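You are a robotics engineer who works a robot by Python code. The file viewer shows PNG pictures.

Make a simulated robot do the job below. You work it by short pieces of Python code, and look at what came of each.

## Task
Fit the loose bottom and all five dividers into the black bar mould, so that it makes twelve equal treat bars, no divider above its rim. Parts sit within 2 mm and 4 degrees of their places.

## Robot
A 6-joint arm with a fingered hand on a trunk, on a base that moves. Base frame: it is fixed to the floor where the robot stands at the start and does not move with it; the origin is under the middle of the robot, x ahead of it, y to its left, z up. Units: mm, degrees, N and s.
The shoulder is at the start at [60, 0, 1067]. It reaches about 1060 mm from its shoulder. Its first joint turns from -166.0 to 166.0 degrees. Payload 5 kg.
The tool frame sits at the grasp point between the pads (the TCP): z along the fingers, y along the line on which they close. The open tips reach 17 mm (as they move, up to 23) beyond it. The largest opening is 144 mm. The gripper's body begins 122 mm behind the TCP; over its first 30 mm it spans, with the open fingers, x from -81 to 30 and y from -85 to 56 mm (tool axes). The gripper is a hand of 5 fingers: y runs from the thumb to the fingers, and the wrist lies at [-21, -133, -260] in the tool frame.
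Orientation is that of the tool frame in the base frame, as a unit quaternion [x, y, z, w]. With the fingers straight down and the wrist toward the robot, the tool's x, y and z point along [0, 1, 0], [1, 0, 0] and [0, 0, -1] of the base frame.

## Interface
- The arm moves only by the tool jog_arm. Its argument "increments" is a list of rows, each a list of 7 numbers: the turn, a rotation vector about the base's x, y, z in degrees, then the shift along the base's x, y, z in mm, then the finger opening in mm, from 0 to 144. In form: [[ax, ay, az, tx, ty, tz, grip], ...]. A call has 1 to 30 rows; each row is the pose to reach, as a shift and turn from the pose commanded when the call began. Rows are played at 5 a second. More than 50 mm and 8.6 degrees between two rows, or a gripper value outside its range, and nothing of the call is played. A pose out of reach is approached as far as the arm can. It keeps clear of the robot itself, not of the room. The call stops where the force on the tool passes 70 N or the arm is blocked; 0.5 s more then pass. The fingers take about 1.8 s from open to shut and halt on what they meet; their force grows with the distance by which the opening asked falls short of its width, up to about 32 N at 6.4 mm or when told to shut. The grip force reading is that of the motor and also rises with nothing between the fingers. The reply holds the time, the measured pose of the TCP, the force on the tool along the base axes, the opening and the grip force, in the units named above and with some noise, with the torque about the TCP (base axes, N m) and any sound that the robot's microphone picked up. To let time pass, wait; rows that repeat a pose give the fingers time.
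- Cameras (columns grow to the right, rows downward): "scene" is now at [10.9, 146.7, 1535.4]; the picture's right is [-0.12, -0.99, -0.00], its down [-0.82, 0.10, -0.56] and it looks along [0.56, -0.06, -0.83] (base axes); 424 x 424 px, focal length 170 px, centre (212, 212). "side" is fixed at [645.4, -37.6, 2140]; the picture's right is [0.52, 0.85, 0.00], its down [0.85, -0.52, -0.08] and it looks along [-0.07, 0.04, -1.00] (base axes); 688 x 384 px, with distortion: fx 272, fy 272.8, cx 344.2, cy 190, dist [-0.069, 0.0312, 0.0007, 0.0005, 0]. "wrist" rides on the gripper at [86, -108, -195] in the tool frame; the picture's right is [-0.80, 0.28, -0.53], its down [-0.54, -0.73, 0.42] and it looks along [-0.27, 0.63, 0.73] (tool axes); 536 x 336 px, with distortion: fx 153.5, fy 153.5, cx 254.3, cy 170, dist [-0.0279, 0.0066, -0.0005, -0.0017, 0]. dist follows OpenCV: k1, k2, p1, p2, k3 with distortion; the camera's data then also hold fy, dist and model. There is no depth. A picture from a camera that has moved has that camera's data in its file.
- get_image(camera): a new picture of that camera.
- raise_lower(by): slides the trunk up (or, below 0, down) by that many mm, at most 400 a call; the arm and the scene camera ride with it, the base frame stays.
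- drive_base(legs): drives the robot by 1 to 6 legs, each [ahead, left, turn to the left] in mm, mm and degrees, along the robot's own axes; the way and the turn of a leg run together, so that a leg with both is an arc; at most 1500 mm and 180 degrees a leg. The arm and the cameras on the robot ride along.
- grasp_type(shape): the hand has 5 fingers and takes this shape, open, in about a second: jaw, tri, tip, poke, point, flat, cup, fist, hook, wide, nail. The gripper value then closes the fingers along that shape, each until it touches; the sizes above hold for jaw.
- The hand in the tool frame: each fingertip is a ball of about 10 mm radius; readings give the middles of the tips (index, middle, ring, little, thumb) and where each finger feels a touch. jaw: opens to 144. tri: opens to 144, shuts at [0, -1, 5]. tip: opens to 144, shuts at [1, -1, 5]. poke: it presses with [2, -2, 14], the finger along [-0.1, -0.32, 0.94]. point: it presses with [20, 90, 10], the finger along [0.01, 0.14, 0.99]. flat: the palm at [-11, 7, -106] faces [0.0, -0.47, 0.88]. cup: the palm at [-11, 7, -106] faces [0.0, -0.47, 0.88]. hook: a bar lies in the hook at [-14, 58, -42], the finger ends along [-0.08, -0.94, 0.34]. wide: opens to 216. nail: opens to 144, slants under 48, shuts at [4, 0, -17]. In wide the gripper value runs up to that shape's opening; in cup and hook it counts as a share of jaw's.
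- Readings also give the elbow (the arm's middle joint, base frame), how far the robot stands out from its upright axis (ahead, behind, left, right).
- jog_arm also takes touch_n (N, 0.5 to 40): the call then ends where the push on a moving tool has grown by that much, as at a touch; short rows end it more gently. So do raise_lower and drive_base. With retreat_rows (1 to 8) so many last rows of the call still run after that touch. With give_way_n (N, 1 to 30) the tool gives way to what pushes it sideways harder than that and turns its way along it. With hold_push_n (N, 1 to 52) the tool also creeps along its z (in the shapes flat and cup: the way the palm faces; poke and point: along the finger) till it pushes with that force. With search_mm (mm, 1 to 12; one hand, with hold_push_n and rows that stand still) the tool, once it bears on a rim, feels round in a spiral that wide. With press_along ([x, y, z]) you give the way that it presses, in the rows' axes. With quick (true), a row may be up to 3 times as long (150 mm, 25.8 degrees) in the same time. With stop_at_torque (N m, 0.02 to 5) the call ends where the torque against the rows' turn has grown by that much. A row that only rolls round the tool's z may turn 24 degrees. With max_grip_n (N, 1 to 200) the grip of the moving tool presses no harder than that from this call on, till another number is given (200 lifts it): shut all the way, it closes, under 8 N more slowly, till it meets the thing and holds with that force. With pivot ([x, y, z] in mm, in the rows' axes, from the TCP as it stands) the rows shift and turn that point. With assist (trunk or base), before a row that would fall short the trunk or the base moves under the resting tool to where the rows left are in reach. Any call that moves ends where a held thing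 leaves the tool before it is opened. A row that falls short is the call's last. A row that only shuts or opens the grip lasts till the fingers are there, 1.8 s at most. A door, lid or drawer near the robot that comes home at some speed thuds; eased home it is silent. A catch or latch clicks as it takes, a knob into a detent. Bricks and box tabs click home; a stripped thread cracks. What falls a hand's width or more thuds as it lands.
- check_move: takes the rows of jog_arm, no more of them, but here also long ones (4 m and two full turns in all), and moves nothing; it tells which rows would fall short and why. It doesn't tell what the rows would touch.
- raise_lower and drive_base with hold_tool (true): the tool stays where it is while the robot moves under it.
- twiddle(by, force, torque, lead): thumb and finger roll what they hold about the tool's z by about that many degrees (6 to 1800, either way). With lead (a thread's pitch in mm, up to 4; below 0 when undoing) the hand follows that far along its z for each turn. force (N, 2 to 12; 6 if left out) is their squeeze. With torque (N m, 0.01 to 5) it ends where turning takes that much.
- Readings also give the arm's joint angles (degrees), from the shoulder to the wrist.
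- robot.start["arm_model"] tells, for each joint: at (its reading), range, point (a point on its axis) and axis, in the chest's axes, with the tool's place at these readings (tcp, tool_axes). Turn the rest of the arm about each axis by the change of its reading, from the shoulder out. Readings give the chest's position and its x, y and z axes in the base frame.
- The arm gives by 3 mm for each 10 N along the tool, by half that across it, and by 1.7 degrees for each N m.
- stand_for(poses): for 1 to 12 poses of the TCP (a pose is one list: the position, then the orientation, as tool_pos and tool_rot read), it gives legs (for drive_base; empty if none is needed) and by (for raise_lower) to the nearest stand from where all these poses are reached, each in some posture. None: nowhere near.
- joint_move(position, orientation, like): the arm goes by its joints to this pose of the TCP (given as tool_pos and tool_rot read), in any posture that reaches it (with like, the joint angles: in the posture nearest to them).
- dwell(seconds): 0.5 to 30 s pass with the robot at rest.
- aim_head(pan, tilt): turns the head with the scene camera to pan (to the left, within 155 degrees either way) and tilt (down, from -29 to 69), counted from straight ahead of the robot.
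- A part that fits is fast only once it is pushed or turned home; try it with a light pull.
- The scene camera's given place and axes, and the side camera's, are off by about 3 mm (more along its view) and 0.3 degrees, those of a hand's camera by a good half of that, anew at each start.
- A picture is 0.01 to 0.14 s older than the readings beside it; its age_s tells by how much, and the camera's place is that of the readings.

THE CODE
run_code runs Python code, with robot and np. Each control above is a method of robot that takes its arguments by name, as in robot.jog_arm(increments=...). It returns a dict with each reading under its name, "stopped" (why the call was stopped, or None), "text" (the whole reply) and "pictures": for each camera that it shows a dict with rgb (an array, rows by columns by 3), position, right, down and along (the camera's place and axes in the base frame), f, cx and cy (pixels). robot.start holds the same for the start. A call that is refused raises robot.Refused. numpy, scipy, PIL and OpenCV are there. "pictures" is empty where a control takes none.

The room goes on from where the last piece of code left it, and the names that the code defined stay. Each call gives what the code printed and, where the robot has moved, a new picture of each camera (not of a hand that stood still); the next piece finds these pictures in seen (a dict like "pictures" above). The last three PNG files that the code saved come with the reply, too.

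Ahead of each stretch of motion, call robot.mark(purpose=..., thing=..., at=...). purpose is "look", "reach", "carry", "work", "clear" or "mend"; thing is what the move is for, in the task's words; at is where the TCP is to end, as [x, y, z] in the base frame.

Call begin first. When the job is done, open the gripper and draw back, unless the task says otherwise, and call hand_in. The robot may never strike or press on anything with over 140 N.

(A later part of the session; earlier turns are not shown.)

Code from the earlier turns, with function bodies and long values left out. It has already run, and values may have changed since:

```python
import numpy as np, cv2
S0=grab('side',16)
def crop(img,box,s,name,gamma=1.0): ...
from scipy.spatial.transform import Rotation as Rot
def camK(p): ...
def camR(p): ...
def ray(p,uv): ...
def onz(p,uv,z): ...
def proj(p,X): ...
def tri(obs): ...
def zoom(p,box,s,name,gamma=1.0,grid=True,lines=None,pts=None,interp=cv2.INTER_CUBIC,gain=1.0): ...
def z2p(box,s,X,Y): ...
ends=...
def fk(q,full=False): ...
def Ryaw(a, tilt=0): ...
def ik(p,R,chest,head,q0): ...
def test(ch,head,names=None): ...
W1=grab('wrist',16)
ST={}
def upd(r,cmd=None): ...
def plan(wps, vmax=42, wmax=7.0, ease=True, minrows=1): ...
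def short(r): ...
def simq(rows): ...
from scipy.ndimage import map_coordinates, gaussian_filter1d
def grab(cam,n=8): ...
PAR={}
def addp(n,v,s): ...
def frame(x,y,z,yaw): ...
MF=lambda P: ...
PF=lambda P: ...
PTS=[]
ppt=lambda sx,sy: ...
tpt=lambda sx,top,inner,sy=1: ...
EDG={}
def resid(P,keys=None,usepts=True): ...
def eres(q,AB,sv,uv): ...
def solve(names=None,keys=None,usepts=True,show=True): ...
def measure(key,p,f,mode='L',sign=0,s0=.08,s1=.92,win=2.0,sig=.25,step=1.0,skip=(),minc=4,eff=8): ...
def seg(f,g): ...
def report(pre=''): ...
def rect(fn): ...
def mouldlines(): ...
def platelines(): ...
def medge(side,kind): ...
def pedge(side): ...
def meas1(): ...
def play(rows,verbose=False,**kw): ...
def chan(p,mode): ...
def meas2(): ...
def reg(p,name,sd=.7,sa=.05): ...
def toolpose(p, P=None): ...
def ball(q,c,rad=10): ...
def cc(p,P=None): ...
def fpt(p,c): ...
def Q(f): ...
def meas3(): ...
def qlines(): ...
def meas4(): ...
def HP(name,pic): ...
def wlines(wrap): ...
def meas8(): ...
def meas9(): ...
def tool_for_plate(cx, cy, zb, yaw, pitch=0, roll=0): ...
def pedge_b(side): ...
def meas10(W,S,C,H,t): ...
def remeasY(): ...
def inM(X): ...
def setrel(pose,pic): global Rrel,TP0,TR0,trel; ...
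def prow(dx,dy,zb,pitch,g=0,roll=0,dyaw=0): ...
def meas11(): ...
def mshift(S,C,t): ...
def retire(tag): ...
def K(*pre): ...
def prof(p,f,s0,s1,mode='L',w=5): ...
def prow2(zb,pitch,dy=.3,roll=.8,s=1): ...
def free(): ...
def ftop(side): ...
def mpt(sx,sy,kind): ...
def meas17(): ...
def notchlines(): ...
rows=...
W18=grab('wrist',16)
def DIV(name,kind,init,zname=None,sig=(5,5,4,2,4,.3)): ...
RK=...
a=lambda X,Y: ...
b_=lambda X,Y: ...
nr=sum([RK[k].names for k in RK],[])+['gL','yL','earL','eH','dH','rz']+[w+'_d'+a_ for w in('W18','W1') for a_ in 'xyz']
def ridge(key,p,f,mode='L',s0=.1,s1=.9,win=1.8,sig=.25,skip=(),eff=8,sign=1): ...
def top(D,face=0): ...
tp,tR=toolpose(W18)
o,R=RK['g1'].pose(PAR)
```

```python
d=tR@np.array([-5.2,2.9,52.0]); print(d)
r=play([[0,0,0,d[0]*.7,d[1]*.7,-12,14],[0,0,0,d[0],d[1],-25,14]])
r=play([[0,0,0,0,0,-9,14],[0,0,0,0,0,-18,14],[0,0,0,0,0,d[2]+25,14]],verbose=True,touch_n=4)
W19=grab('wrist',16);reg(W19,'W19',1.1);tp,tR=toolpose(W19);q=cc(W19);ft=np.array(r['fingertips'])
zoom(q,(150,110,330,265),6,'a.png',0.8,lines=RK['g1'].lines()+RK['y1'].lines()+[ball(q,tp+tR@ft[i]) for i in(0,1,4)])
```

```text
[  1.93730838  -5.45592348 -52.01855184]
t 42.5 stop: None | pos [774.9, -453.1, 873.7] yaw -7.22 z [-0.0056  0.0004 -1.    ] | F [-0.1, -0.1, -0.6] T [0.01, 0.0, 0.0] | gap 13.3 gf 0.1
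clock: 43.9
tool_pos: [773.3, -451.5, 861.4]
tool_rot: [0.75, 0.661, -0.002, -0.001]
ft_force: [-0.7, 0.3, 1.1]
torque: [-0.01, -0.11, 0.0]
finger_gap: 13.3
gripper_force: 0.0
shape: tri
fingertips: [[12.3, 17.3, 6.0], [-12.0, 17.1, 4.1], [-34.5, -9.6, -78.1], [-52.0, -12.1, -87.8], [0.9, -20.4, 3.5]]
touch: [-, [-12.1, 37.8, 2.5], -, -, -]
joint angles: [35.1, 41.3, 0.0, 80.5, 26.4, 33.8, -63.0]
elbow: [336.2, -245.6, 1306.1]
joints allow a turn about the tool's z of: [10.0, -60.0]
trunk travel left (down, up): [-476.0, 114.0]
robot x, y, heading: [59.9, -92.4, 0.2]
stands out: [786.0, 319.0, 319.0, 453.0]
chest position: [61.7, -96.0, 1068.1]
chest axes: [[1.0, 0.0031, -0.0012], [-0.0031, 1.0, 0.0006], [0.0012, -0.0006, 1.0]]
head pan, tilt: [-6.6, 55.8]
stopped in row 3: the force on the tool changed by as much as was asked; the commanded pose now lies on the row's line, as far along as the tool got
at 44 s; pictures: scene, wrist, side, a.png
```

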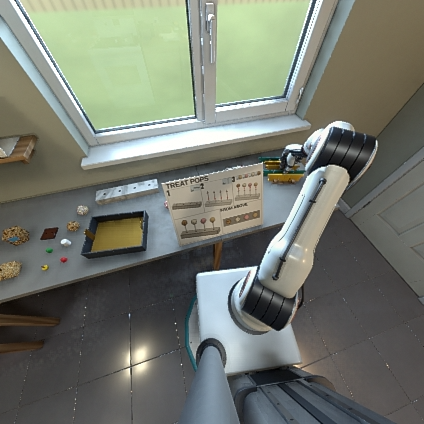

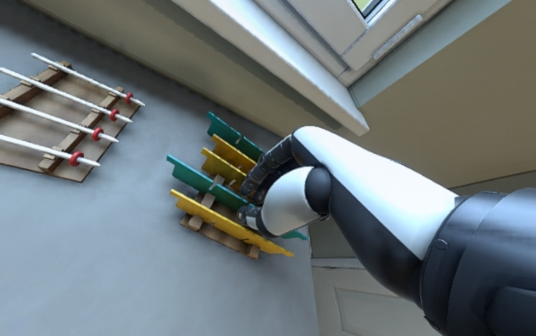

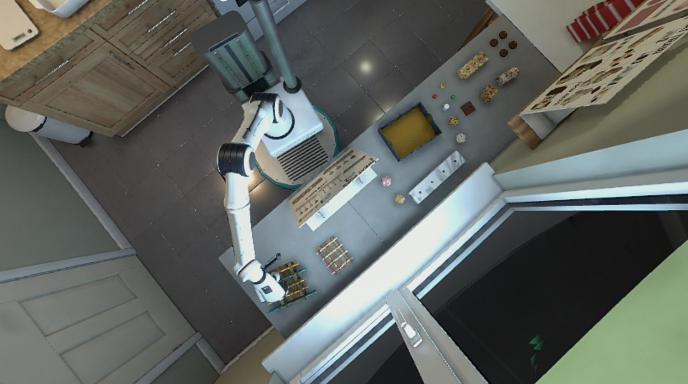

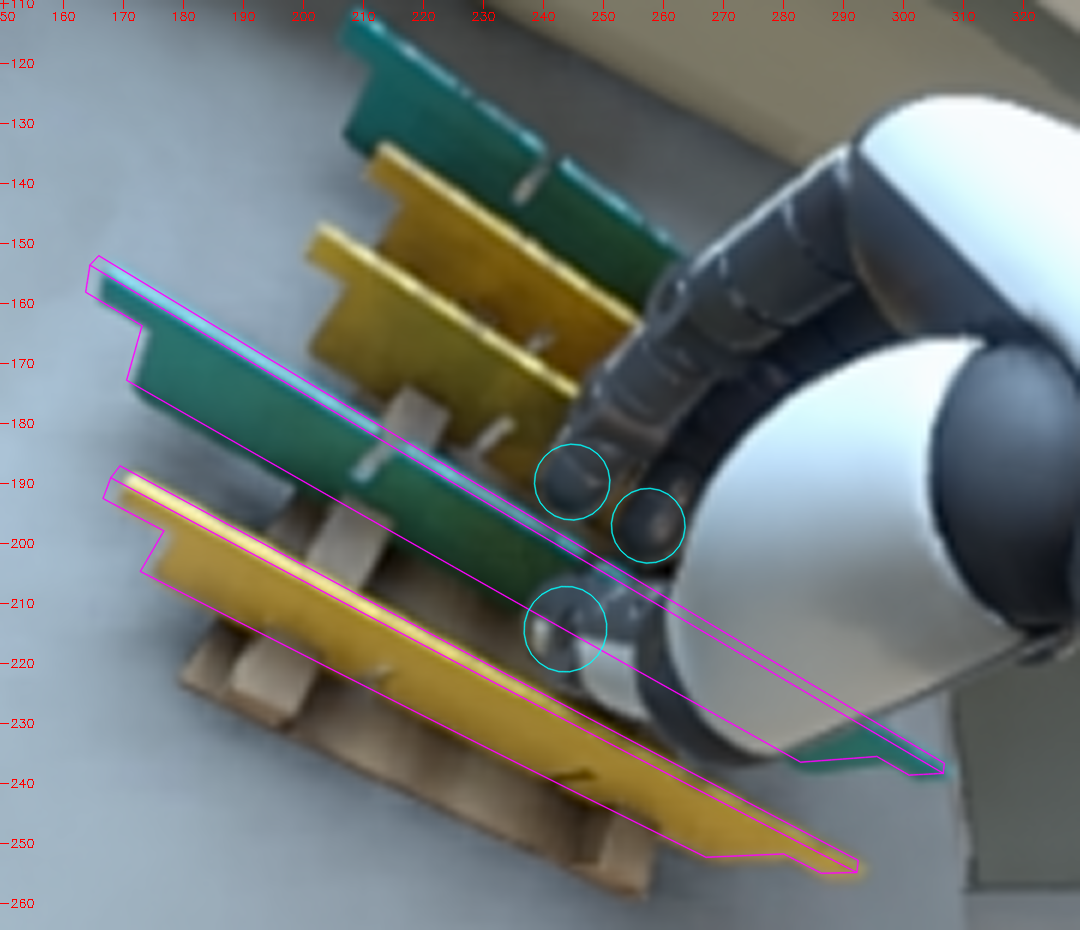

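```python
zoom(W19,(158,140,225,215),14,'a.png',0.8,interp=cv2.INTER_LANCZOS4)
zoom(W19,(255,215,315,262),16,'b.png',0.8,interp=cv2.INTER_LANCZOS4)
for it in range(2):
    for k,s1 in{'y1':.95,'g1':.42,'y2':.35,'y3':.3,'g2':.38}.items():
        ridge('W19r'+k,W19,top(RK[k]),'L',s0=.03,s1=s1,skip=[(.24,.3)] if k[0]=='g' else ())
    measure('W19bg1',W19,seg(RK['g1'](1,'bot'),RK['g1'](-1,'bot')),'G',s0=.02,s1=.15,eff=4)
    measure('W19by1',W19,seg(RK['y1'](1,'bot'),RK['y1'](-1,'bot')),'Y',s0=.02,s1=.62,skip=[(.12,.4)],eff=4)
    for nm,p in(('W18',W18),('W19',W19)):
        for k in RK:
            measure(f'{nm}e{k}',p,seg(RK[k](1,'inner'),RK[k](1,'bot')),'G' if k[0]=='g' else 'Y',s0=.25,s1=.8,eff=3,win=2.5)
    solve(nr+['W19_d'+a_ for a_ in 'xyz'],keys=K('W18','W19','S0r'),show=it==1)
report('W19')
tp,tR=toolpose(W19);o,R=RK['g1'].pose(PAR);print(tp,o,tR.T@(o-tp),np.degrees(np.arctan2(tR[1,1],tR[0,1])),tR[:,2]);print(tR.T@(RK['y2'].pose(PAR)[0]-tp))
zoom(cc(W19),(150,110,330,265),6,'c.png',0.8,lines=RK['g1'].lines()+RK['y1'].lines())
```

```text
few W19ry2
  few W18eg1
  few W18eg1
rms 0.55 ry1_x=733.99±0.31 ry1_y=-447.11±0.73 ry1_z=0.03±0.29 ry1_yaw=-7.05±0.08 ry1_tilt=0.77±0.51 ry1_roll=-0.01±0.10 rg1_x=771.88±0.35 rg1_y=-450.78±0.76 rg1_z=0.00±0.29 rg1_yaw=-7.10±0.13 rg1_tilt=-2.62±0.67 rg1_roll=0.01±0.10 ry2_x=810.13±0.42 ry2_y=-456.14±0.74 ry2_z=0.17±0.32 ry2_yaw=-6.85±0.29 ry2_tilt=-0.04±1.45 ry2_roll=-0.01±0.10 ry3_x=847.36±0.46 ry3_y=-460.85±0.75 ry3_z=-0.02±0.29 ry3_yaw=-7.14±0.29 ry3_tilt=-0.06±1.65 ry3_roll=-0.01±0.10 rg2_x=885.87±0.58 rg2_y=-465.17±0.79 rg2_z=-0.18±0.32 rg2_yaw=-6.83±0.27 rg2_tilt=0.27±1.92 rg2_roll=-0.01±0.10 gL=120.02±0.51 yL=89.72±0.45 earL=12.93±0.33 eH=13.55±0.73 dH=47.99±1.46 rz=856.21±0.99 W18_dx=0.25±0.42 W18_dy=1.31±0.69 W18_dz=-0.17±0.72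 W1_dx=-0.08±0.99 W1_dy=1.73±0.94 W1_dz=-0.02±0.64 W19_dx=0.37±0.43 W19_dy=1.69±0.70 W19_dz=-0.44±0.72
W19ry1:n121 m+0.09 s0.37 | W19rg1:n63 m-0.02 s0.05 | W19ry3:n32 m-0.05 s0.05 | W19rg2:n43 m-0.05 s0.07 | W19bg1:n16 m+0.09 s0.13 | W19by1:n37 m-0.06 s0.13 | W19ey1:n4 m+0.07 s0.04 | W19eg1:n4 m-0.46 s0.10 | W19ey2:n5 m+0.13 s0.03 | W19ey3:n6 m+0.14 s0.10 | W19eg2:n4 m+0.09 s0.10 | W19ry2:n3 m+1.35 s0.01 | 
[ 771.7639556  -450.93811044  861.01618243] [ 771.88182937 -450.77535857  856.21884611] [0.18141411 0.11604669 4.7967114 ] -7.178485231692444 [-0.00415518 -0.00057104 -0.9999912 ]
[-0.36462592 38.73274421  4.471242  ]
at 44 s; pictures: a.png, b.png, c.png
```

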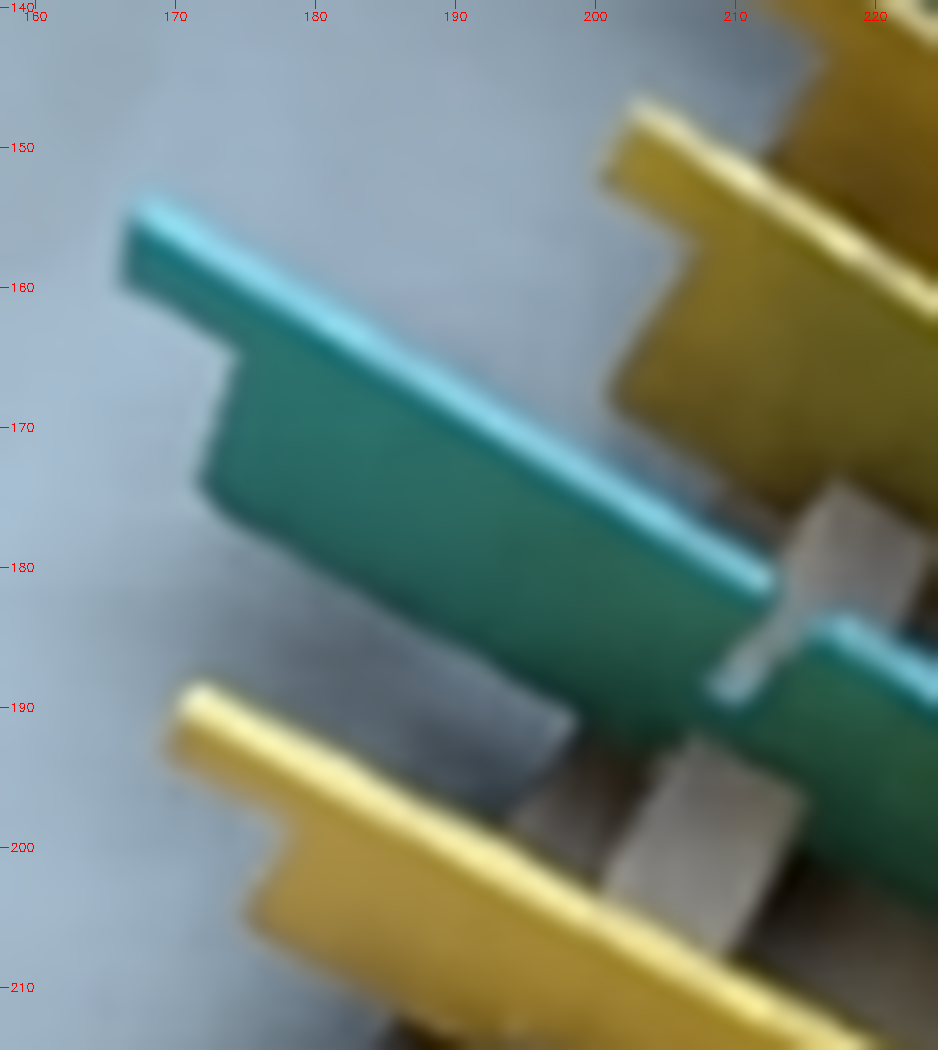

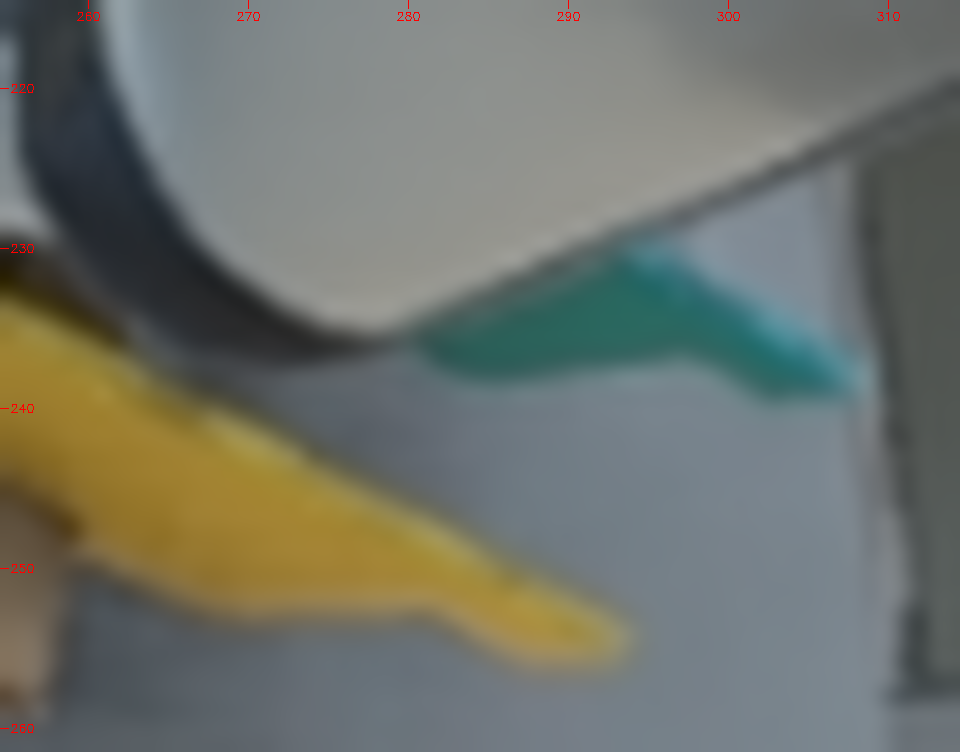

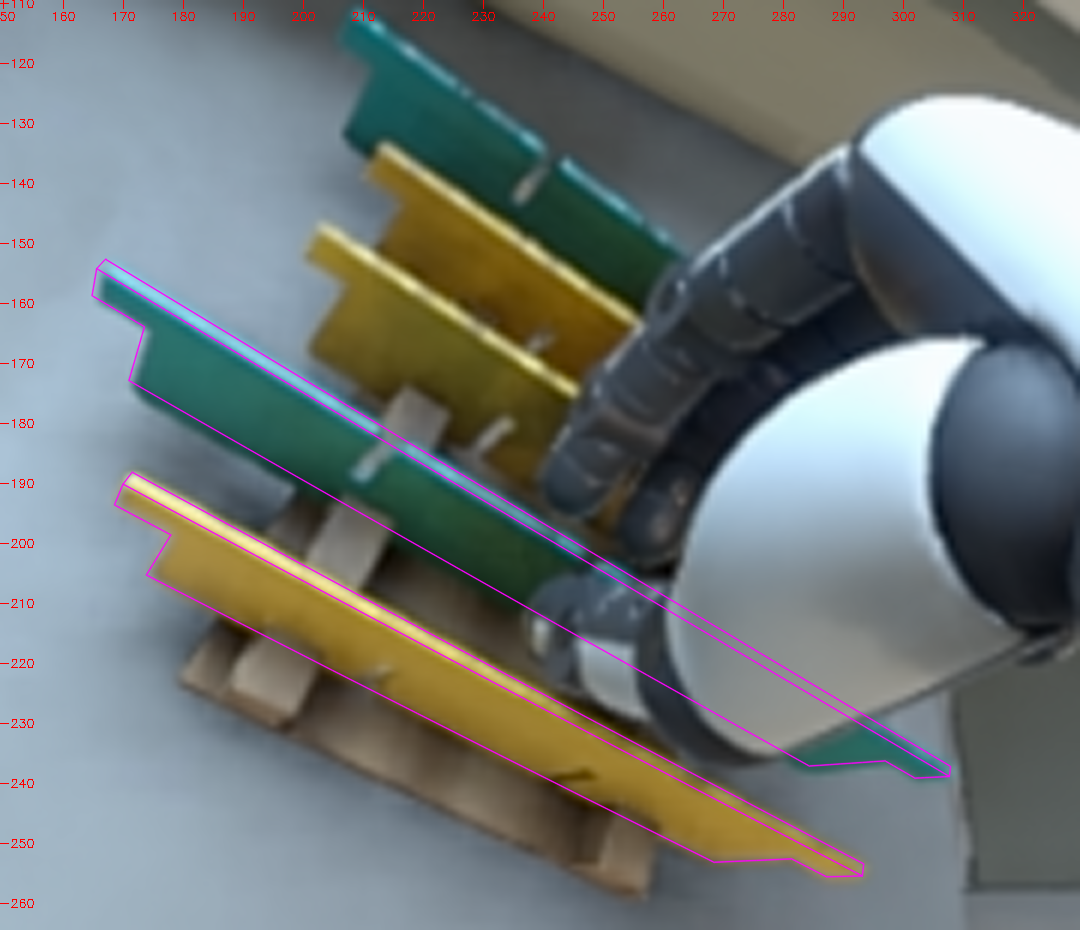

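```python
ax=ST['R'][:,0]
r=play([list(ax*-2)+[0,0,0.5,6],list(ax*-4)+[0,0,0.5,6],list(ax*-4)+[0,0,0,6]],verbose=True)
r=play([[0,0,0,0,0,-h,6] for h in(1.5,3,4.5,6,7.5,9)],verbose=True,touch_n=2.5)
W20=grab('wrist',12);reg(W20,'W20',1.1);tp,tR=toolpose(W20);q=cc(W20);ft=np.array(r['fingertips']);print(tp)
zoom(q,(150,110,330,265),6,'a.png',0.8,lines=RK['g1'].lines()+RK['y1'].lines()+[ball(q,tp+tR@ft[i]) for i in(0,1,4)])
```

```text
clock: 45.1
tool_pos: [773.7, -453.4, 861.2]
tool_rot: [0.748, 0.663, 0.021, 0.023]
ft_force: [-0.6, -0.3, 1.9]
torque: [0.01, 0.03, -0.01]
finger_gap: 5.8
gripper_force: 9.2
shape: tri
fingertips: [[12.4, 11.2, 5.4], [-12.0, 10.4, 3.5], [-35.0, -9.2, -88.2], [-52.7, -9.2, -95.1], [1.4, -7.6, 2.4]]
touch: [[12.1, 3.4, 4.7], [-11.9, 3.1, 5.1], -, -, [3.1, -0.4, 6.1]]
joint angles: [36.0, 39.9, 0.0, 84.4, 38.2, 30.0, -73.0]
elbow: [328.3, -244.7, 1313.0]
joints allow a turn about the tool's z of: [10.0, -60.0]
trunk travel left (down, up): [-476.0, 114.0]
robot x, y, heading: [59.9, -92.4, 0.2]
stands out: [779.0, 319.0, 319.0, 452.0]
chest position: [61.6, -96.0, 1068.2]
chest axes: [[1.0, 0.0031, -0.0012], [-0.0031, 1.0, 0.0007], [0.0012, -0.0007, 1.0]]
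head pan, tilt: [-6.6, 55.8]
clock: 46.2
tool_pos: [772.8, -454.7, 861.5]
tool_rot: [0.749, 0.662, 0.022, 0.023]
ft_force: [-0.9, 1.1, 3.0]
torque: [0.03, 0.05, 0.0]
finger_gap: 6.5
gripper_force: 15.9
shape: tri
fingertips: [[12.4, 11.2, 5.4], [-13.0, 11.0, 3.4], [-34.7, -5.8, -93.9], [-52.8, -7.8, -100.2], [0.6, -7.7, 1.6]]
touch: [[12.4, 3.2, 3.6], [-12.6, 3.2, 4.4], -, -, [1.0, 0.2, 5.1]]
joint angles: [36.0, 40.0, 0.0, 84.2, 38.1, 30.1, -72.9]
elbow: [329.7, -242.3, 1309.5]
joints allow a turn about the tool's z of: [10.0, -60.0]
trunk travel left (down, up): [-476.0, 114.0]
robot x, y, heading: [59.9, -92.4, 0.2]
stands out: [779.0, 319.0, 319.0, 453.0]
chest position: [61.6, -95.9, 1068.1]
chest axes: [[1.0, 0.0032, -0.0011], [-0.0032, 1.0, 0.0006], [0.0011, -0.0006, 1.0]]
head pan, tilt: [-6.6, 55.8]
stopped in row 3: the force on the tool changed by as much as was asked; the commanded pose now lies on the row's line, as far along as the tool got
[ 772.0784728  -453.90693016  862.45003514]
at 46 s; pictures: scene, wrist, side, a.png
```

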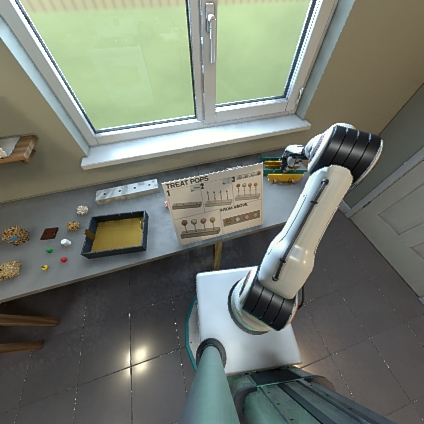

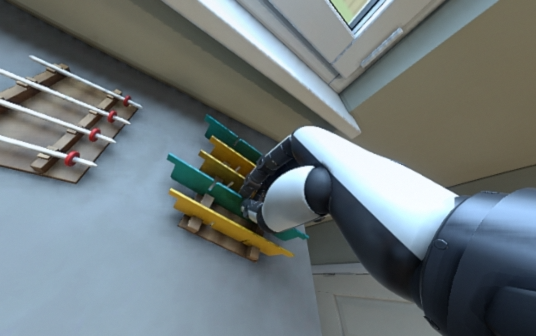

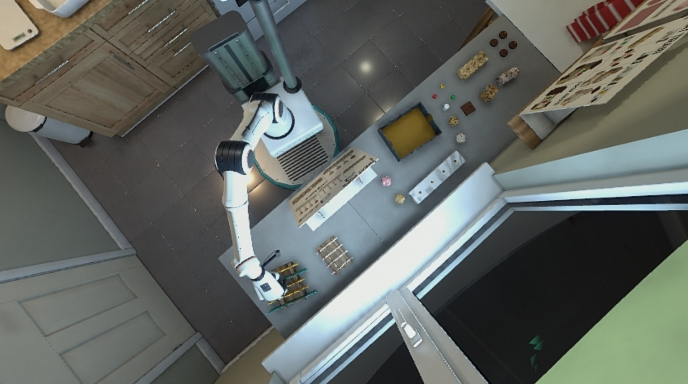

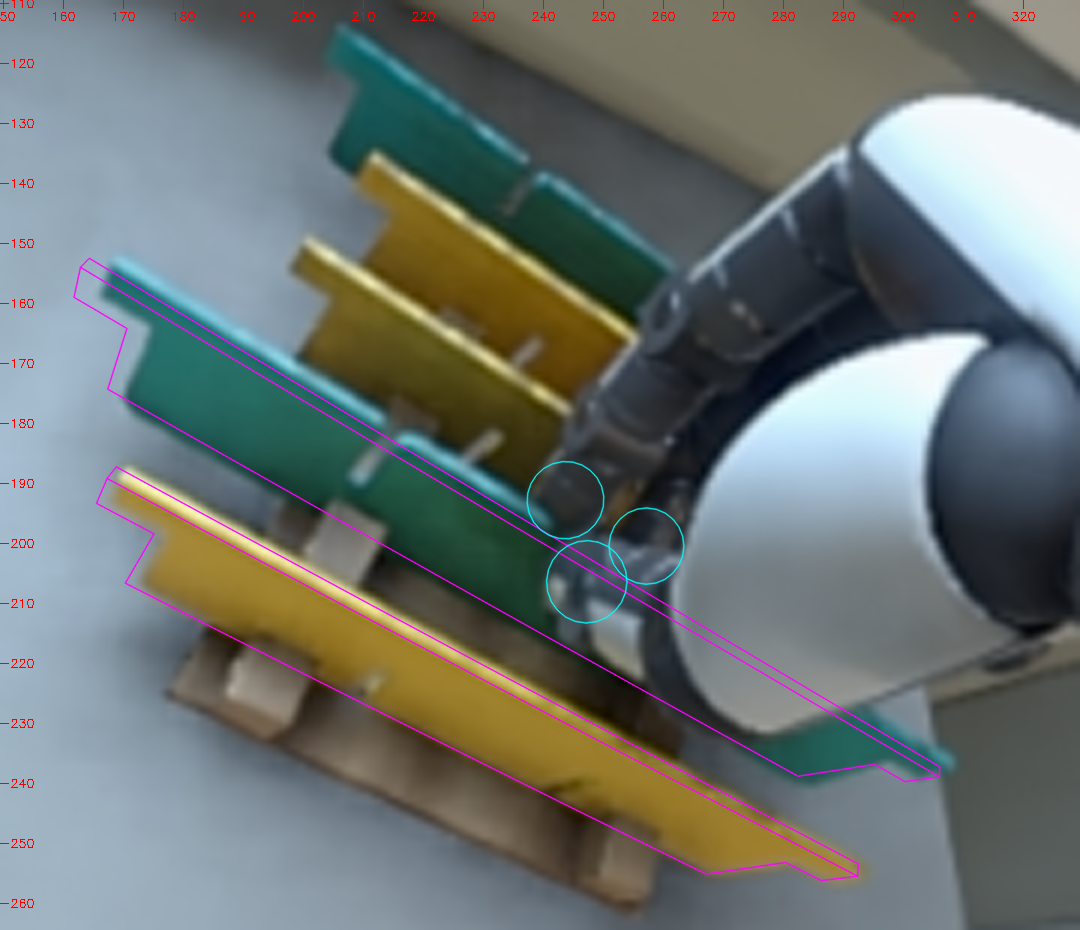

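```python
robot.mark(purpose="mend",thing="first long (green) divider",at=[771,-452,855])
ax=ST['R'][:,0];hy=np.array([np.cos(np.radians(-7.1)),np.sin(np.radians(-7.1)),0]);hx=np.cross(hy,[0,0,-1])
s_=-1.2*hy+1.0*hx
r=play([[0,0,0,0,0,0,12],list(ax*-1)+[0,0,0.5,12],list(ax*-3)+[s_[0]/2,s_[1]/2,0.5,12],list(ax*-5)+[s_[0],s_[1],0,12]],verbose=True)
```

```text
clock: 48.0
tool_pos: [773.2, -454.3, 861.1]
tool_rot: [0.748, 0.659, 0.052, 0.059]
ft_force: [-0.4, -1.0, -0.4]
torque: [0.0, 0.0, -0.01]
finger_gap: 10.6
gripper_force: 0.2
shape: tri
fingertips: [[12.4, 13.4, 5.1], [-11.7, 13.3, 4.0], [-34.7, -5.8, -93.9], [-52.8, -7.8, -100.2], [-0.5, -10.9, 2.6]]
touch: [-, -, -, -, [1.0, -1.1, 5.0]]
joint angles: [36.9, 38.5, 0.0, 89.3, 58.0, 26.7, -91.1]
elbow: [321.6, -242.4, 1317.1]
joints allow a turn about the tool's z of: [10.0, -70.0]
trunk travel left (down, up): [-476.0, 114.0]
robot x, y, heading: [59.9, -92.4, 0.2]
stands out: [776.0, 319.0, 319.0, 451.0]
chest position: [61.7, -96.0, 1068.1]
chest axes: [[1.0, 0.0032, -0.0012], [-0.0032, 1.0, 0.0007], [0.0012, -0.0007, 1.0]]
head pan, tilt: [-6.6, 55.8]
at 48 s; pictures: scene, wrist, side
```

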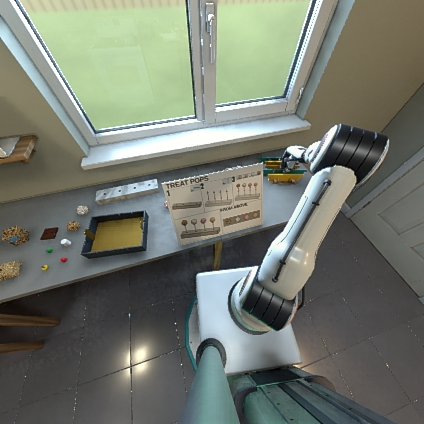

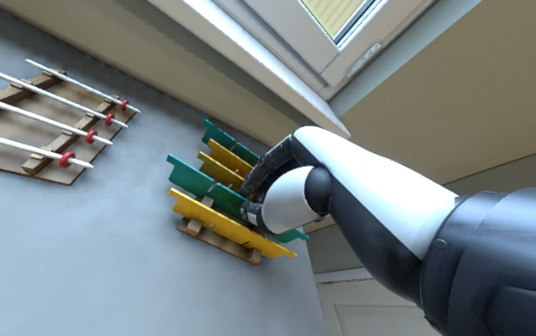

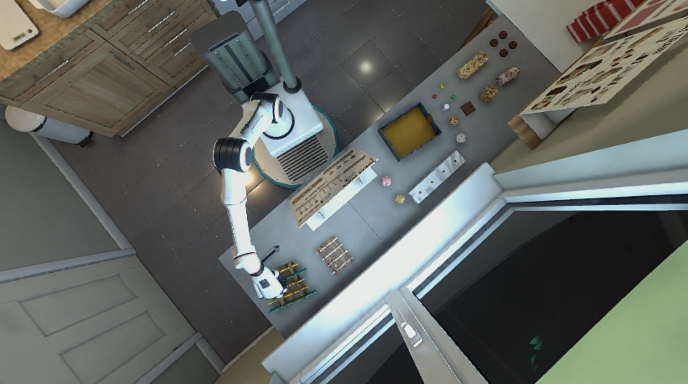

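```python
s_=-1.2*hy
r=play([[0,0,0,s_[0],s_[1],-h,12] for h in(1,3,5,7,9,11)],verbose=True,touch_n=3)
W21=grab('wrist',12);reg(W21,'W21',1.1);tp,tR=toolpose(W21);q=cc(W21);ft=np.array(r['fingertips']);print(tp)
zoom(q,(150,110,330,265),6,'a.png',0.8,lines=RK['g1'].lines()+RK['y1'].lines()+[ball(q,tp+tR@ft[i]) for i in(0,1,4)])
```

```text
clock: 50.0
tool_pos: [771.8, -451.6, 850.9]
tool_rot: [0.748, 0.659, 0.052, 0.058]
ft_force: [-1.1, -0.5, 0.7]
torque: [0.01, -0.04, -0.08]
finger_gap: 11.8
gripper_force: 0.1
shape: tri
fingertips: [[12.4, 13.4, 5.1], [-12.9, 13.2, 3.7], [-34.7, -5.8, -93.9], [-52.8, -7.8, -100.2], [0.1, -11.0, 2.0]]
touch: [-, [-12.4, 41.9, -0.2], -, -, [1.2, -0.1, 4.0]]
joint angles: [37.0, 39.0, 0.0, 90.0, 60.9, 26.2, -93.9]
elbow: [324.8, -248.3, 1318.1]
joints allow a turn about the tool's z of: [20.0, -80.0]
trunk travel left (down, up): [-476.0, 114.0]
robot x, y, heading: [59.9, -92.4, 0.2]
stands out: [775.0, 319.0, 319.0, 450.0]
chest position: [61.6, -96.1, 1068.1]
chest axes: [[1.0, 0.0031, -0.0012], [-0.0031, 1.0, 0.0007], [0.0012, -0.0007, 1.0]]
head pan, tilt: [-6.6, 55.8]
stopped in row 6: the force on the tool changed by as much as was asked; the commanded pose now lies on the row's line, as far along as the tool got
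[ 771.0929599  -452.4069828   851.93700325]
at 50 s; pictures: scene, wrist, side, a.png
```

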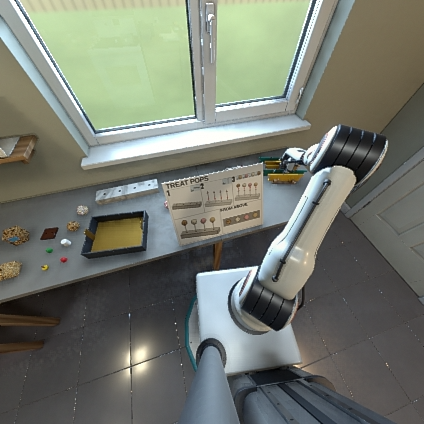

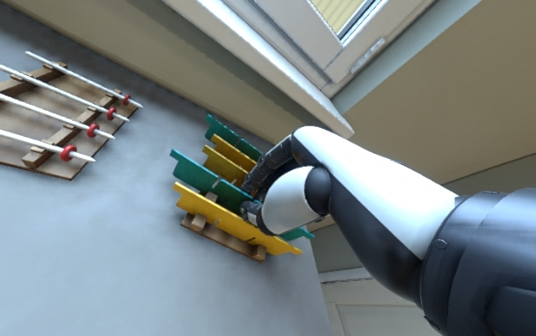

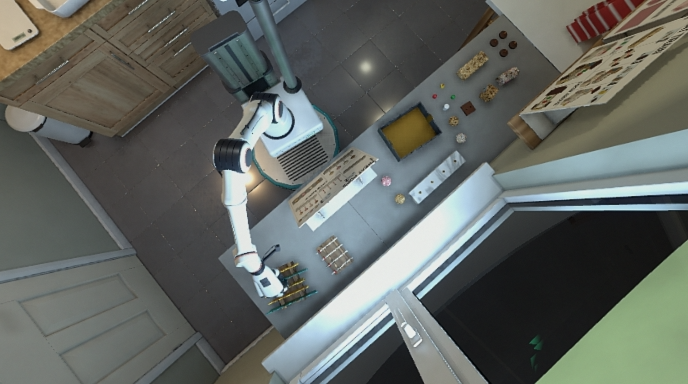

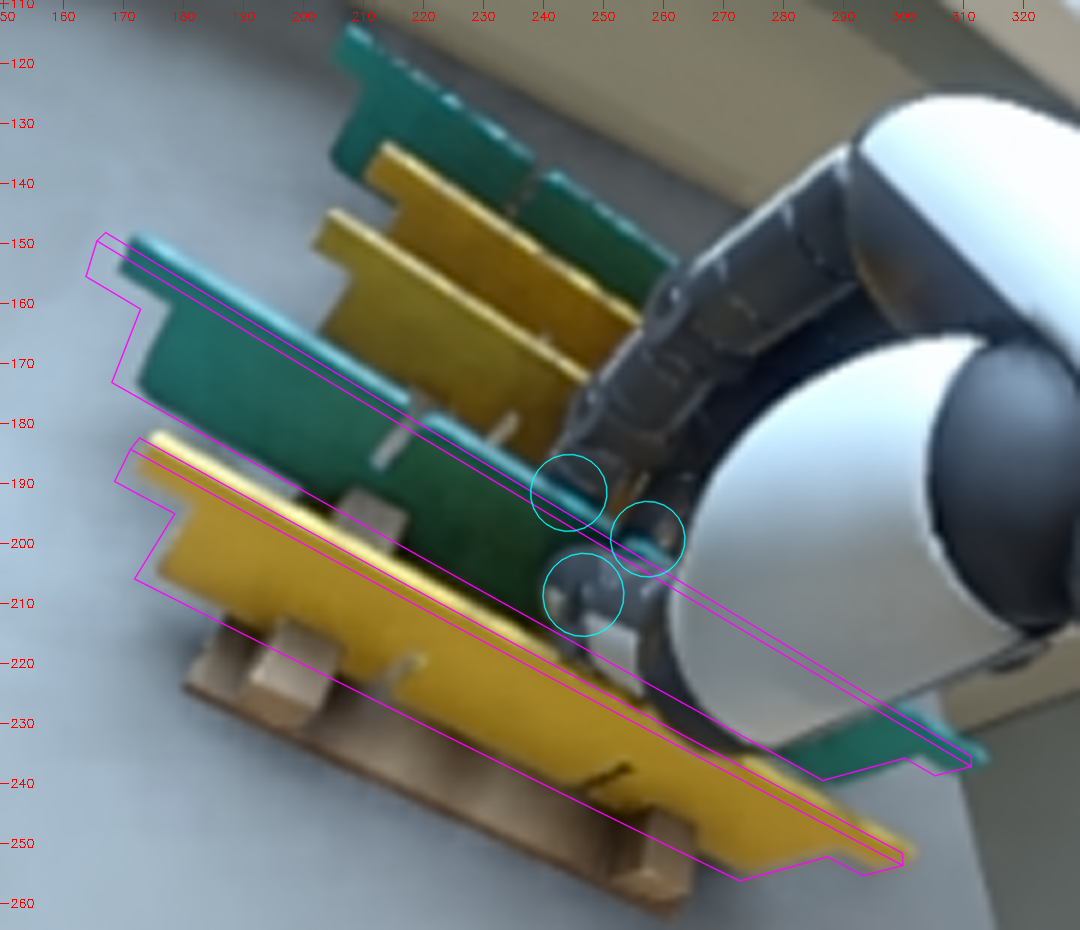

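```python
robot.mark(purpose="carry",thing="first long (green) divider",at=[509,443,851])
r=play([[0,0,0,0,0,0,0]],verbose=True)
r=play([[0,0,0,0,0,h,0] for h in(2,8,18,32,48,62,70)],verbose=True)
W22=grab('wrist',12);reg(W22,'W22',1.1);S22=grab('side',4)
zoom(cc(W22),(150,110,330,290),6,'a.png',0.8)
```

```text
clock: 51.5
tool_pos: [771.2, -453.5, 850.3]
tool_rot: [0.748, 0.659, 0.052, 0.058]
ft_force: [1.4, 0.3, -0.3]
mean force: [0.42, 0.03, 0.38]
torque: [-0.02, -0.01, 0.0]
finger_gap: 0.2
gripper_force: 29.8
shape: tri
fingertips: [[13.2, 6.2, 5.3], [-14.2, 7.0, 4.9], [-34.7, -10.4, -86.3], [-50.5, -10.7, -95.1], [-0.6, -8.9, 3.0]]
touch: [[13.4, -0.8, 4.4], [-14.4, -1.7, 4.7], -, -, [-0.3, -2.7, 3.6]]
joint angles: [37.1, 39.0, 0.0, 90.1, 61.1, 26.2, -94.2]
elbow: [325.0, -245.8, 1316.6]
joints allow a turn about the tool's z of: [20.0, -80.0]
trunk travel left (down, up): [-476.0, 114.0]
robot x, y, heading: [59.9, -92.4, 0.2]
stands out: [768.0, 319.0, 319.0, 450.0]
chest position: [61.8, -96.0, 1068.1]
chest axes: [[1.0, 0.0032, -0.0013], [-0.0032, 1.0, 0.0007], [0.0013, -0.0007, 1.0]]
head pan, tilt: [-6.6, 55.8]
clock: 53.2
tool_pos: [773.5, -453.6, 920.9]
tool_rot: [0.748, 0.659, 0.052, 0.059]
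ft_force: [-0.2, 0.0, -0.8]
torque: [0.0, -0.02, 0.01]
finger_gap: 0.2
gripper_force: 32.5
shape: tri
fingertips: [[11.4, 5.8, 4.4], [-14.2, 7.0, 4.9], [-34.8, -6.3, -93.3], [-52.4, -7.5, -99.9], [0.1, -7.6, 2.2]]
touch: [[11.4, -0.2, 4.6], [-13.7, -1.1, 4.3], -, -, [-0.3, -3.3, 2.6]]
joint angles: [37.1, 33.4, 0.0, 88.1, 45.4, 30.6, -79.4]
elbow: [299.6, -230.3, 1337.4]
joints allow a turn about the tool's z of: [10.0, -70.0]
trunk travel left (down, up): [-476.0, 114.0]
robot x, y, heading: [59.9, -92.4, 0.2]
stands out: [769.0, 319.0, 319.0, 452.0]
chest position: [61.6, -96.0, 1068.1]
chest axes: [[1.0, 0.0031, -0.0011], [-0.0031, 1.0, 0.0007], [0.0011, -0.0007, 1.0]]
head pan, tilt: [-6.6, 55.8]
at 53 s; pictures: scene, wrist, side, a.png
```

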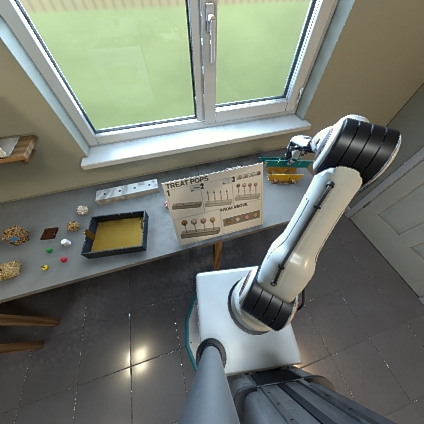

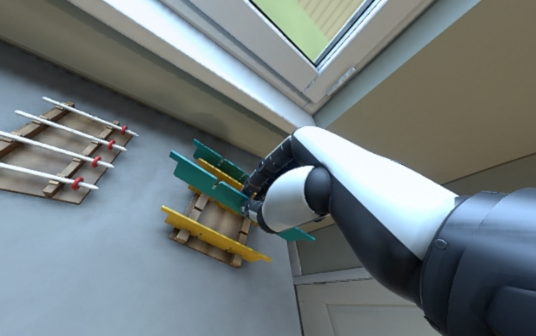

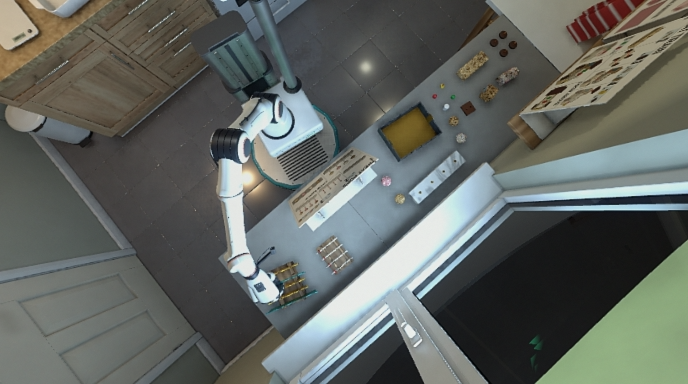

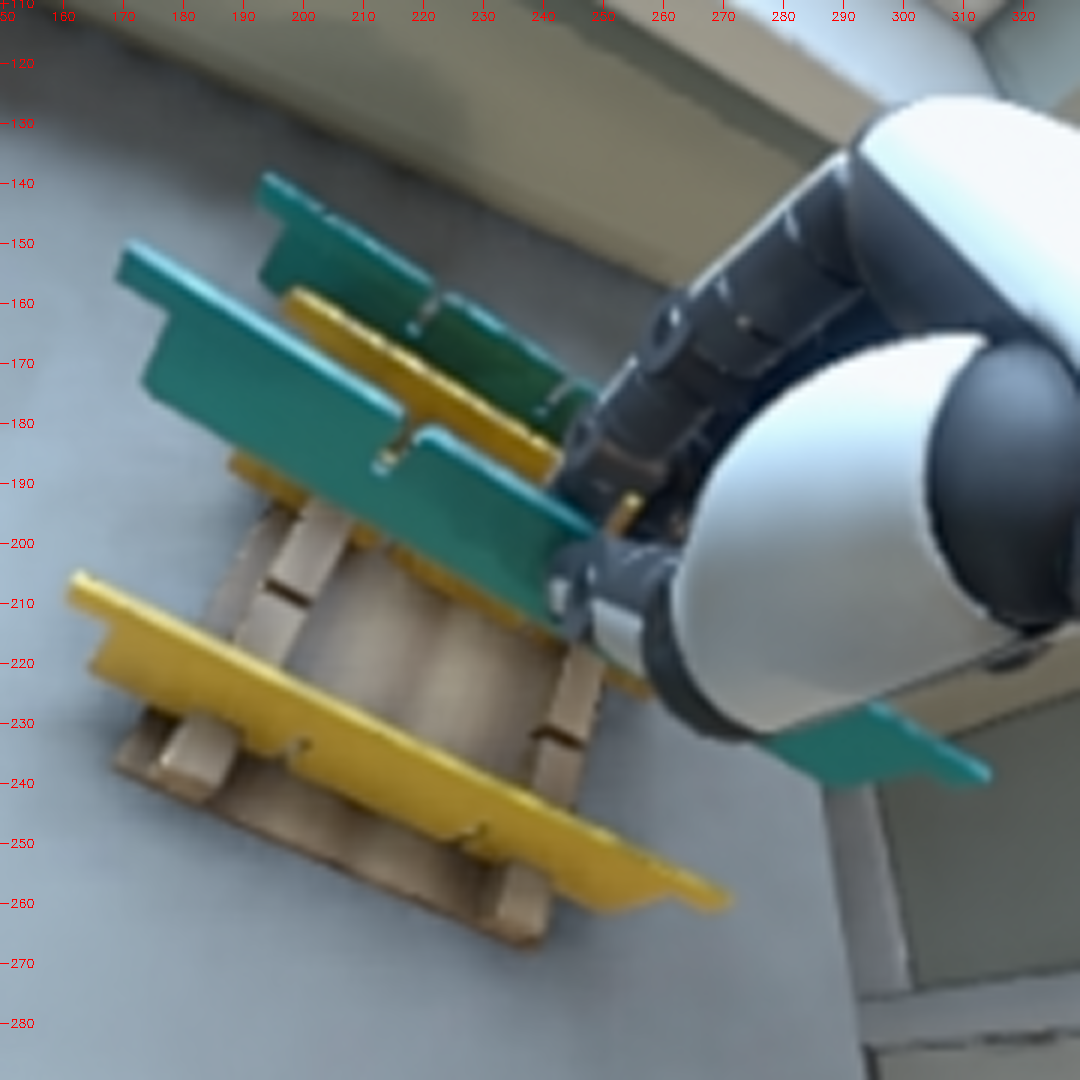

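```python
PAR.update(gL=119.0,yL=89.0,earL=14.0,eH=14.0,dH=50.0,dt=3.0)
def HD(name,kind,pic,init=(0,-.5,-6.5,9,0,0),sig=(3,1.5,2,4,1.5,3)):
    # divider in the tool frame: x,y,z of the top edge's middle; a = lean of hand vs divider, b in-plane, c about the vertical
    for k,v,s_ in zip('xyzabc',init,sig): addp(name+k,v,s_)
    R0=np.array([[0,1,0],[1,0,0],[0,0,-1.]])
    def rel(P): return np.array([P[name+k] for k in 'xyz']), Rot.from_euler('x',P[name+'a'],degrees=True).as_matrix()@R0@Rot.from_euler('zx',[P[name+'c'],P[name+'b']],degrees=True).as_matrix()
    def pose(P):
        tp,tR=toolpose(pic,P);t,R=rel(P); return tp+tR@t,tR@R
    return mkdiv(name,kind,pose,[name+k for k in 'xyzabc'],rel)
def mkdiv(name,kind,pose,names,rel=None):
    def pt(end,which,face=-1):
        def f(P):
            L=P[kind+'L'];sp=P['ny'] if kind=='g' else P['nx']
            u,w={'tip':(L+P['earL'],0),'tipb':(L+P['earL'],-P['eH']),'inner':(L,-P['eH']),'bot':(L,-P['dH']),'slot':(sp,0 if kind=='g' else -P['dH']),'slotend':(sp,-P['dH']/2)}[which]
            o,R=pose(P); return o+R@[face*P['dt']/2,end*u,w]
        return f
    def lines():
        seq=[(1,'tip'),(1,'tipb'),(1,'inner'),(1,'bot'),(-1,'bot'),(-1,'inner'),(-1,'tipb'),(-1,'tip'),(1,'tip')]
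        return [np.array([pt(*a)(PAR) for a in seq]),np.array([pt(e,'tip',f)(PAR) for e,f in[(1,-1),(1,1),(-1,1),(-1,-1)]])]
    pt.pose=pose;pt.lines=lines;pt.names=names;pt.kind=kind;pt.name=name;pt.rel=rel
    return pt
D22=HD('d22','g',W22)
z_=lambda X,Y:z2p((150,110),6,X,Y)
def solve2(names,keys,pts,show=True):
    global PTS
    old=PTS;PTS=pts
    try: return solve(names,keys=keys,show=show)
    finally: PTS=old
pts=[(W22,D22(*s_),z_(*u),.5) for s_,u in[((1,'tip'),(125,247)),((1,'tipb'),(114,280)),((1,'inner'),(166,314)),((1,'bot'),(137,385)),((1,'slot',0),(412,420)),((-1,'tip'),(990,775)),((-1,'inner'),(920,771)),((-1,'bot'),(830,790))]]
solve2(D22.names,[],pts)
zoom(cc(W22),(155,135,325,255),6.5,'a.png',0.8,lines=D22.lines())
def tool_for_div(D,c,yaw,tilt=0,roll=0):
    t,Rr=D.rel(PAR);R=Rot.from_euler('z',yaw,degrees=True).as_matrix()@Rot.from_euler('yx',[tilt,roll],degrees=True).as_matrix();Rt=R@Rr.T
    return np.array(c)-Rt@t,Rt
pe,Re=tool_for_div(D22,MF(PAR)([PAR['nx'],0,PAR['mH']+PAR['dH']+14]),PAR['myaw']);print(pe,np.degrees(np.arctan2(Re[1,1],Re[0,1])),Re[:,2])
rows=plan([((752,-385,1060),Ryaw(-6,-7),0),((690,-190,1148),Ryaw(-4,-5),0),((605,140,1152),Ryaw(-1,-5),0),((540,360,1100),Ryaw(1,-7),0),(pe+[3,-6,70],Re,0),(pe,Re,0)],vmax=46)
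print(len(rows))
for o_ in simq(rows)[::2]: print(o_)
print(robot.check_move(increments=rows.round(2).tolist())['text'])
```

```text
rms 0.79 d22x=-2.35±0.53 d22y=1.22±0.68 d22z=-5.71±0.91 d22a=5.26±1.07 d22b=-0.68±0.49 d22c=-1.00±0.34
[508.73599493 445.54780789 914.36988038] 3.1292296617739077 [ 0.09080142  0.01683809 -0.99572666]
28
([772.0, -448.0, 942.0], [37.0, 32.0, 0.0, 88.0, 42.0, 32.0, -76.0], np.float64(0.0))
([762.0, -416.0, 1018.0], [35.0, 24.0, 0.0, 89.0, 28.0, 38.0, -64.0], np.float64(0.0))
([743.0, -358.0, 1082.0], [31.0, 14.0, 0.0, 92.0, 18.0, 43.0, -53.0], np.float64(0.0))
([719.0, -284.0, 1125.0], [24.0, 5.0, 0.0, 97.0, 9.0, 45.0, -43.0], np.float64(0.0))
([693.0, -201.0, 1147.0], [16.0, -3.0, 0.0, 103.0, 0.0, 46.0, -30.0], np.float64(0.0))
([670.0, -115.0, 1150.0], [5.0, -9.0, 0.0, 108.0, -10.0, 45.0, -14.0], np.float64(0.0))
([648.0, -28.0, 1151.0], [-8.0, -12.0, 0.0, 111.0, -23.0, 47.0, 4.0], np.float64(0.0))
([626.0, 58.0, 1152.0], [-21.0, -12.0, 0.0, 111.0, -36.0, 51.0, 21.0], np.float64(0.0))
([604.0, 145.0, 1152.0], [-34.0, -9.0, 0.0, 108.0, -46.0, 57.0, 33.0], np.float64(0.0))
([579.0, 230.0, 1143.0], [-45.0, -4.0, 0.0, 104.0, -54.0, 62.0, 45.0], np.float64(0.0))
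([555.0, 313.0, 1120.0], [-55.0, 4.0, 0.0, 99.0, -61.0, 66.0, 54.0], np.float64(0.0))
([531.0, 388.0, 1078.0], [-61.0, 13.0, 0.0, 95.0, -64.0, 67.0, 62.0], np.float64(0.0))
([514.0, 434.0, 1005.0], [-64.0, 21.0, 0.0, 94.0, -64.0, 62.0, 71.0], np.float64(0.0))
([509.0, 445.0, 930.0], [-65.0, 26.0, 0.0, 97.0, -68.0, 56.0, 82.0], np.float64(0.0))
every row is in reach
fingertips at the last pose, as now bent (base frame): [[513.0, 458.0, 911.0], [515.0, 433.0, 912.0], [495.0, 409.0, 1007.0], [494.0, 392.0, 1013.0], [499.0, 446.0, 913.0]]
at 53 s; pictures: scene, wrist, side, a.png
```

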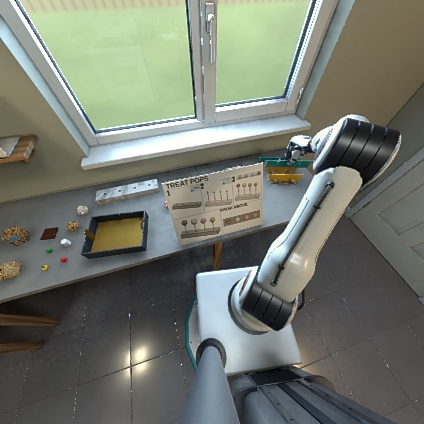

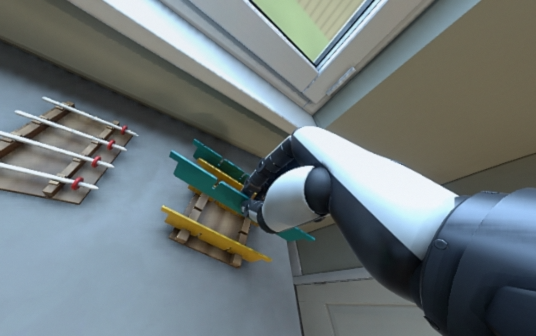

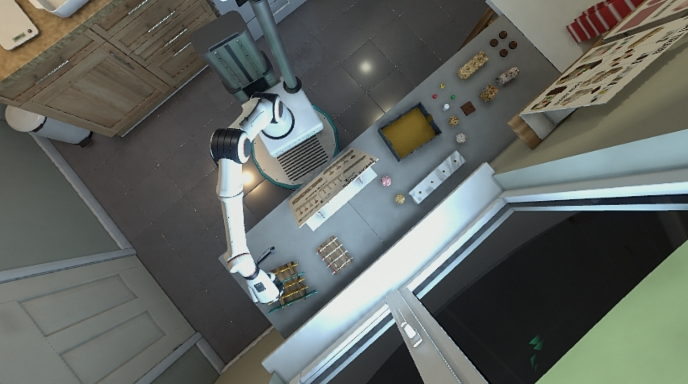

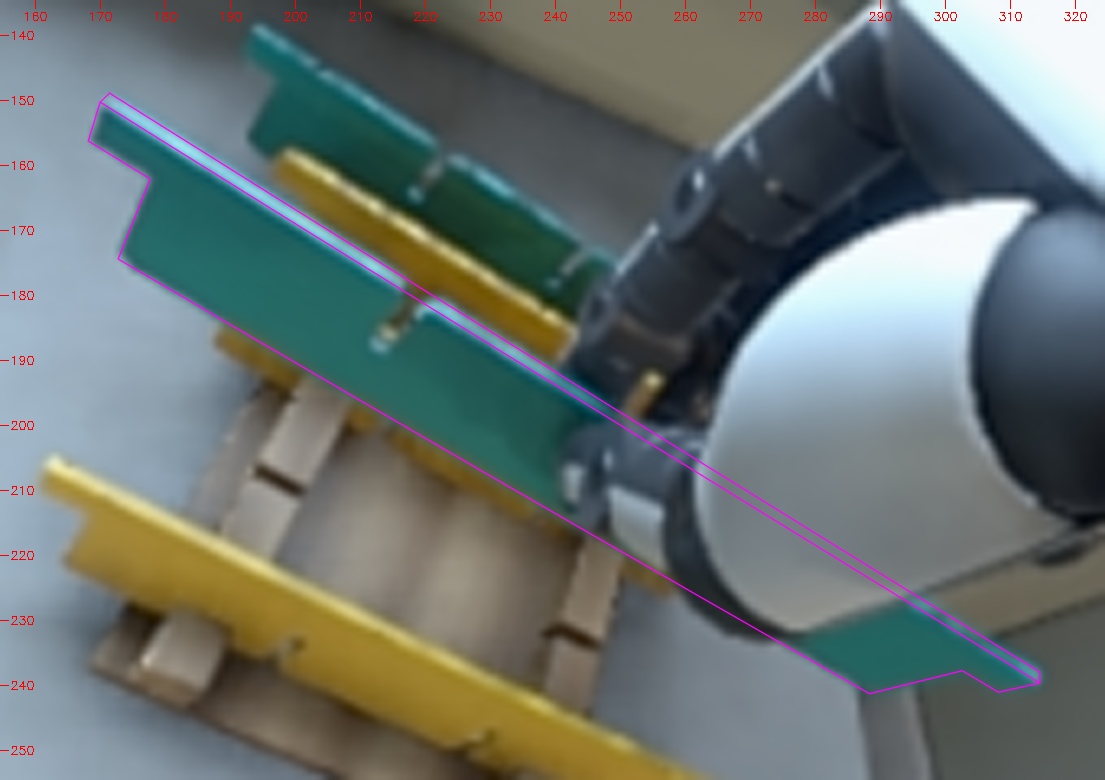

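```python
r=play(rows,verbose=True)
W23=grab('wrist',16);reg(W23,'W23',1.3);S23=grab('side',6);C23=grab('scene',6);reg(C23,'C23',1.1,.04)
D23=HD('d23','g',W23,[PAR['d22'+k] for k in 'xyzabc'])
zoom(cc(W23),(130,130,330,300),5.5,'a.png',0.6,lines=D23.lines()+mouldlines()[1:2]+notchlines())
zoom(cc(S23),(370,95,450,170),12,'b.png',0.6)
zoom(cc(C23),(70,185,160,265),11,'c.png',0.6)
```

```text
clock: 59.3
tool_pos: [505.0, 446.7, 914.3]
tool_rot: [0.688, 0.724, 0.039, 0.024]
ft_force: [0.0, -1.1, 0.7]
torque: [0.14, 0.0, 0.0]
finger_gap: 0.0
gripper_force: 31.7
shape: tri
fingertips: [[10.8, 4.7, 4.9], [-9.9, 7.5, 4.3], [-34.8, -6.3, -93.3], [-52.4, -7.5, -99.9], [-1.7, -9.5, 2.4]]
touch: [[10.1, -2.8, 4.2], [-10.6, 0.0, 4.6], -, -, [-1.3, -4.2, 2.3]]
joint angles: [-65.2, 26.9, 0.0, 97.8, -68.6, 54.3, 84.4]
elbow: [202.0, 82.5, 1367.5]
joints allow a turn about the tool's z of: [100.0, -40.0]
trunk travel left (down, up): [-476.0, 114.0]
robot x, y, heading: [59.9, -92.4, 0.2]
stands out: [511.0, 319.0, 633.0, 319.0]
chest position: [59.5, -91.6, 1066.0]
chest axes: [[1.0, 0.0031, -0.0004], [-0.0031, 1.0, -0.0018], [0.0004, 0.0018, 1.0]]
head pan, tilt: [-6.6, 55.8]
at 59 s; pictures: scene, wrist, side, a.png, b.png, c.png
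```

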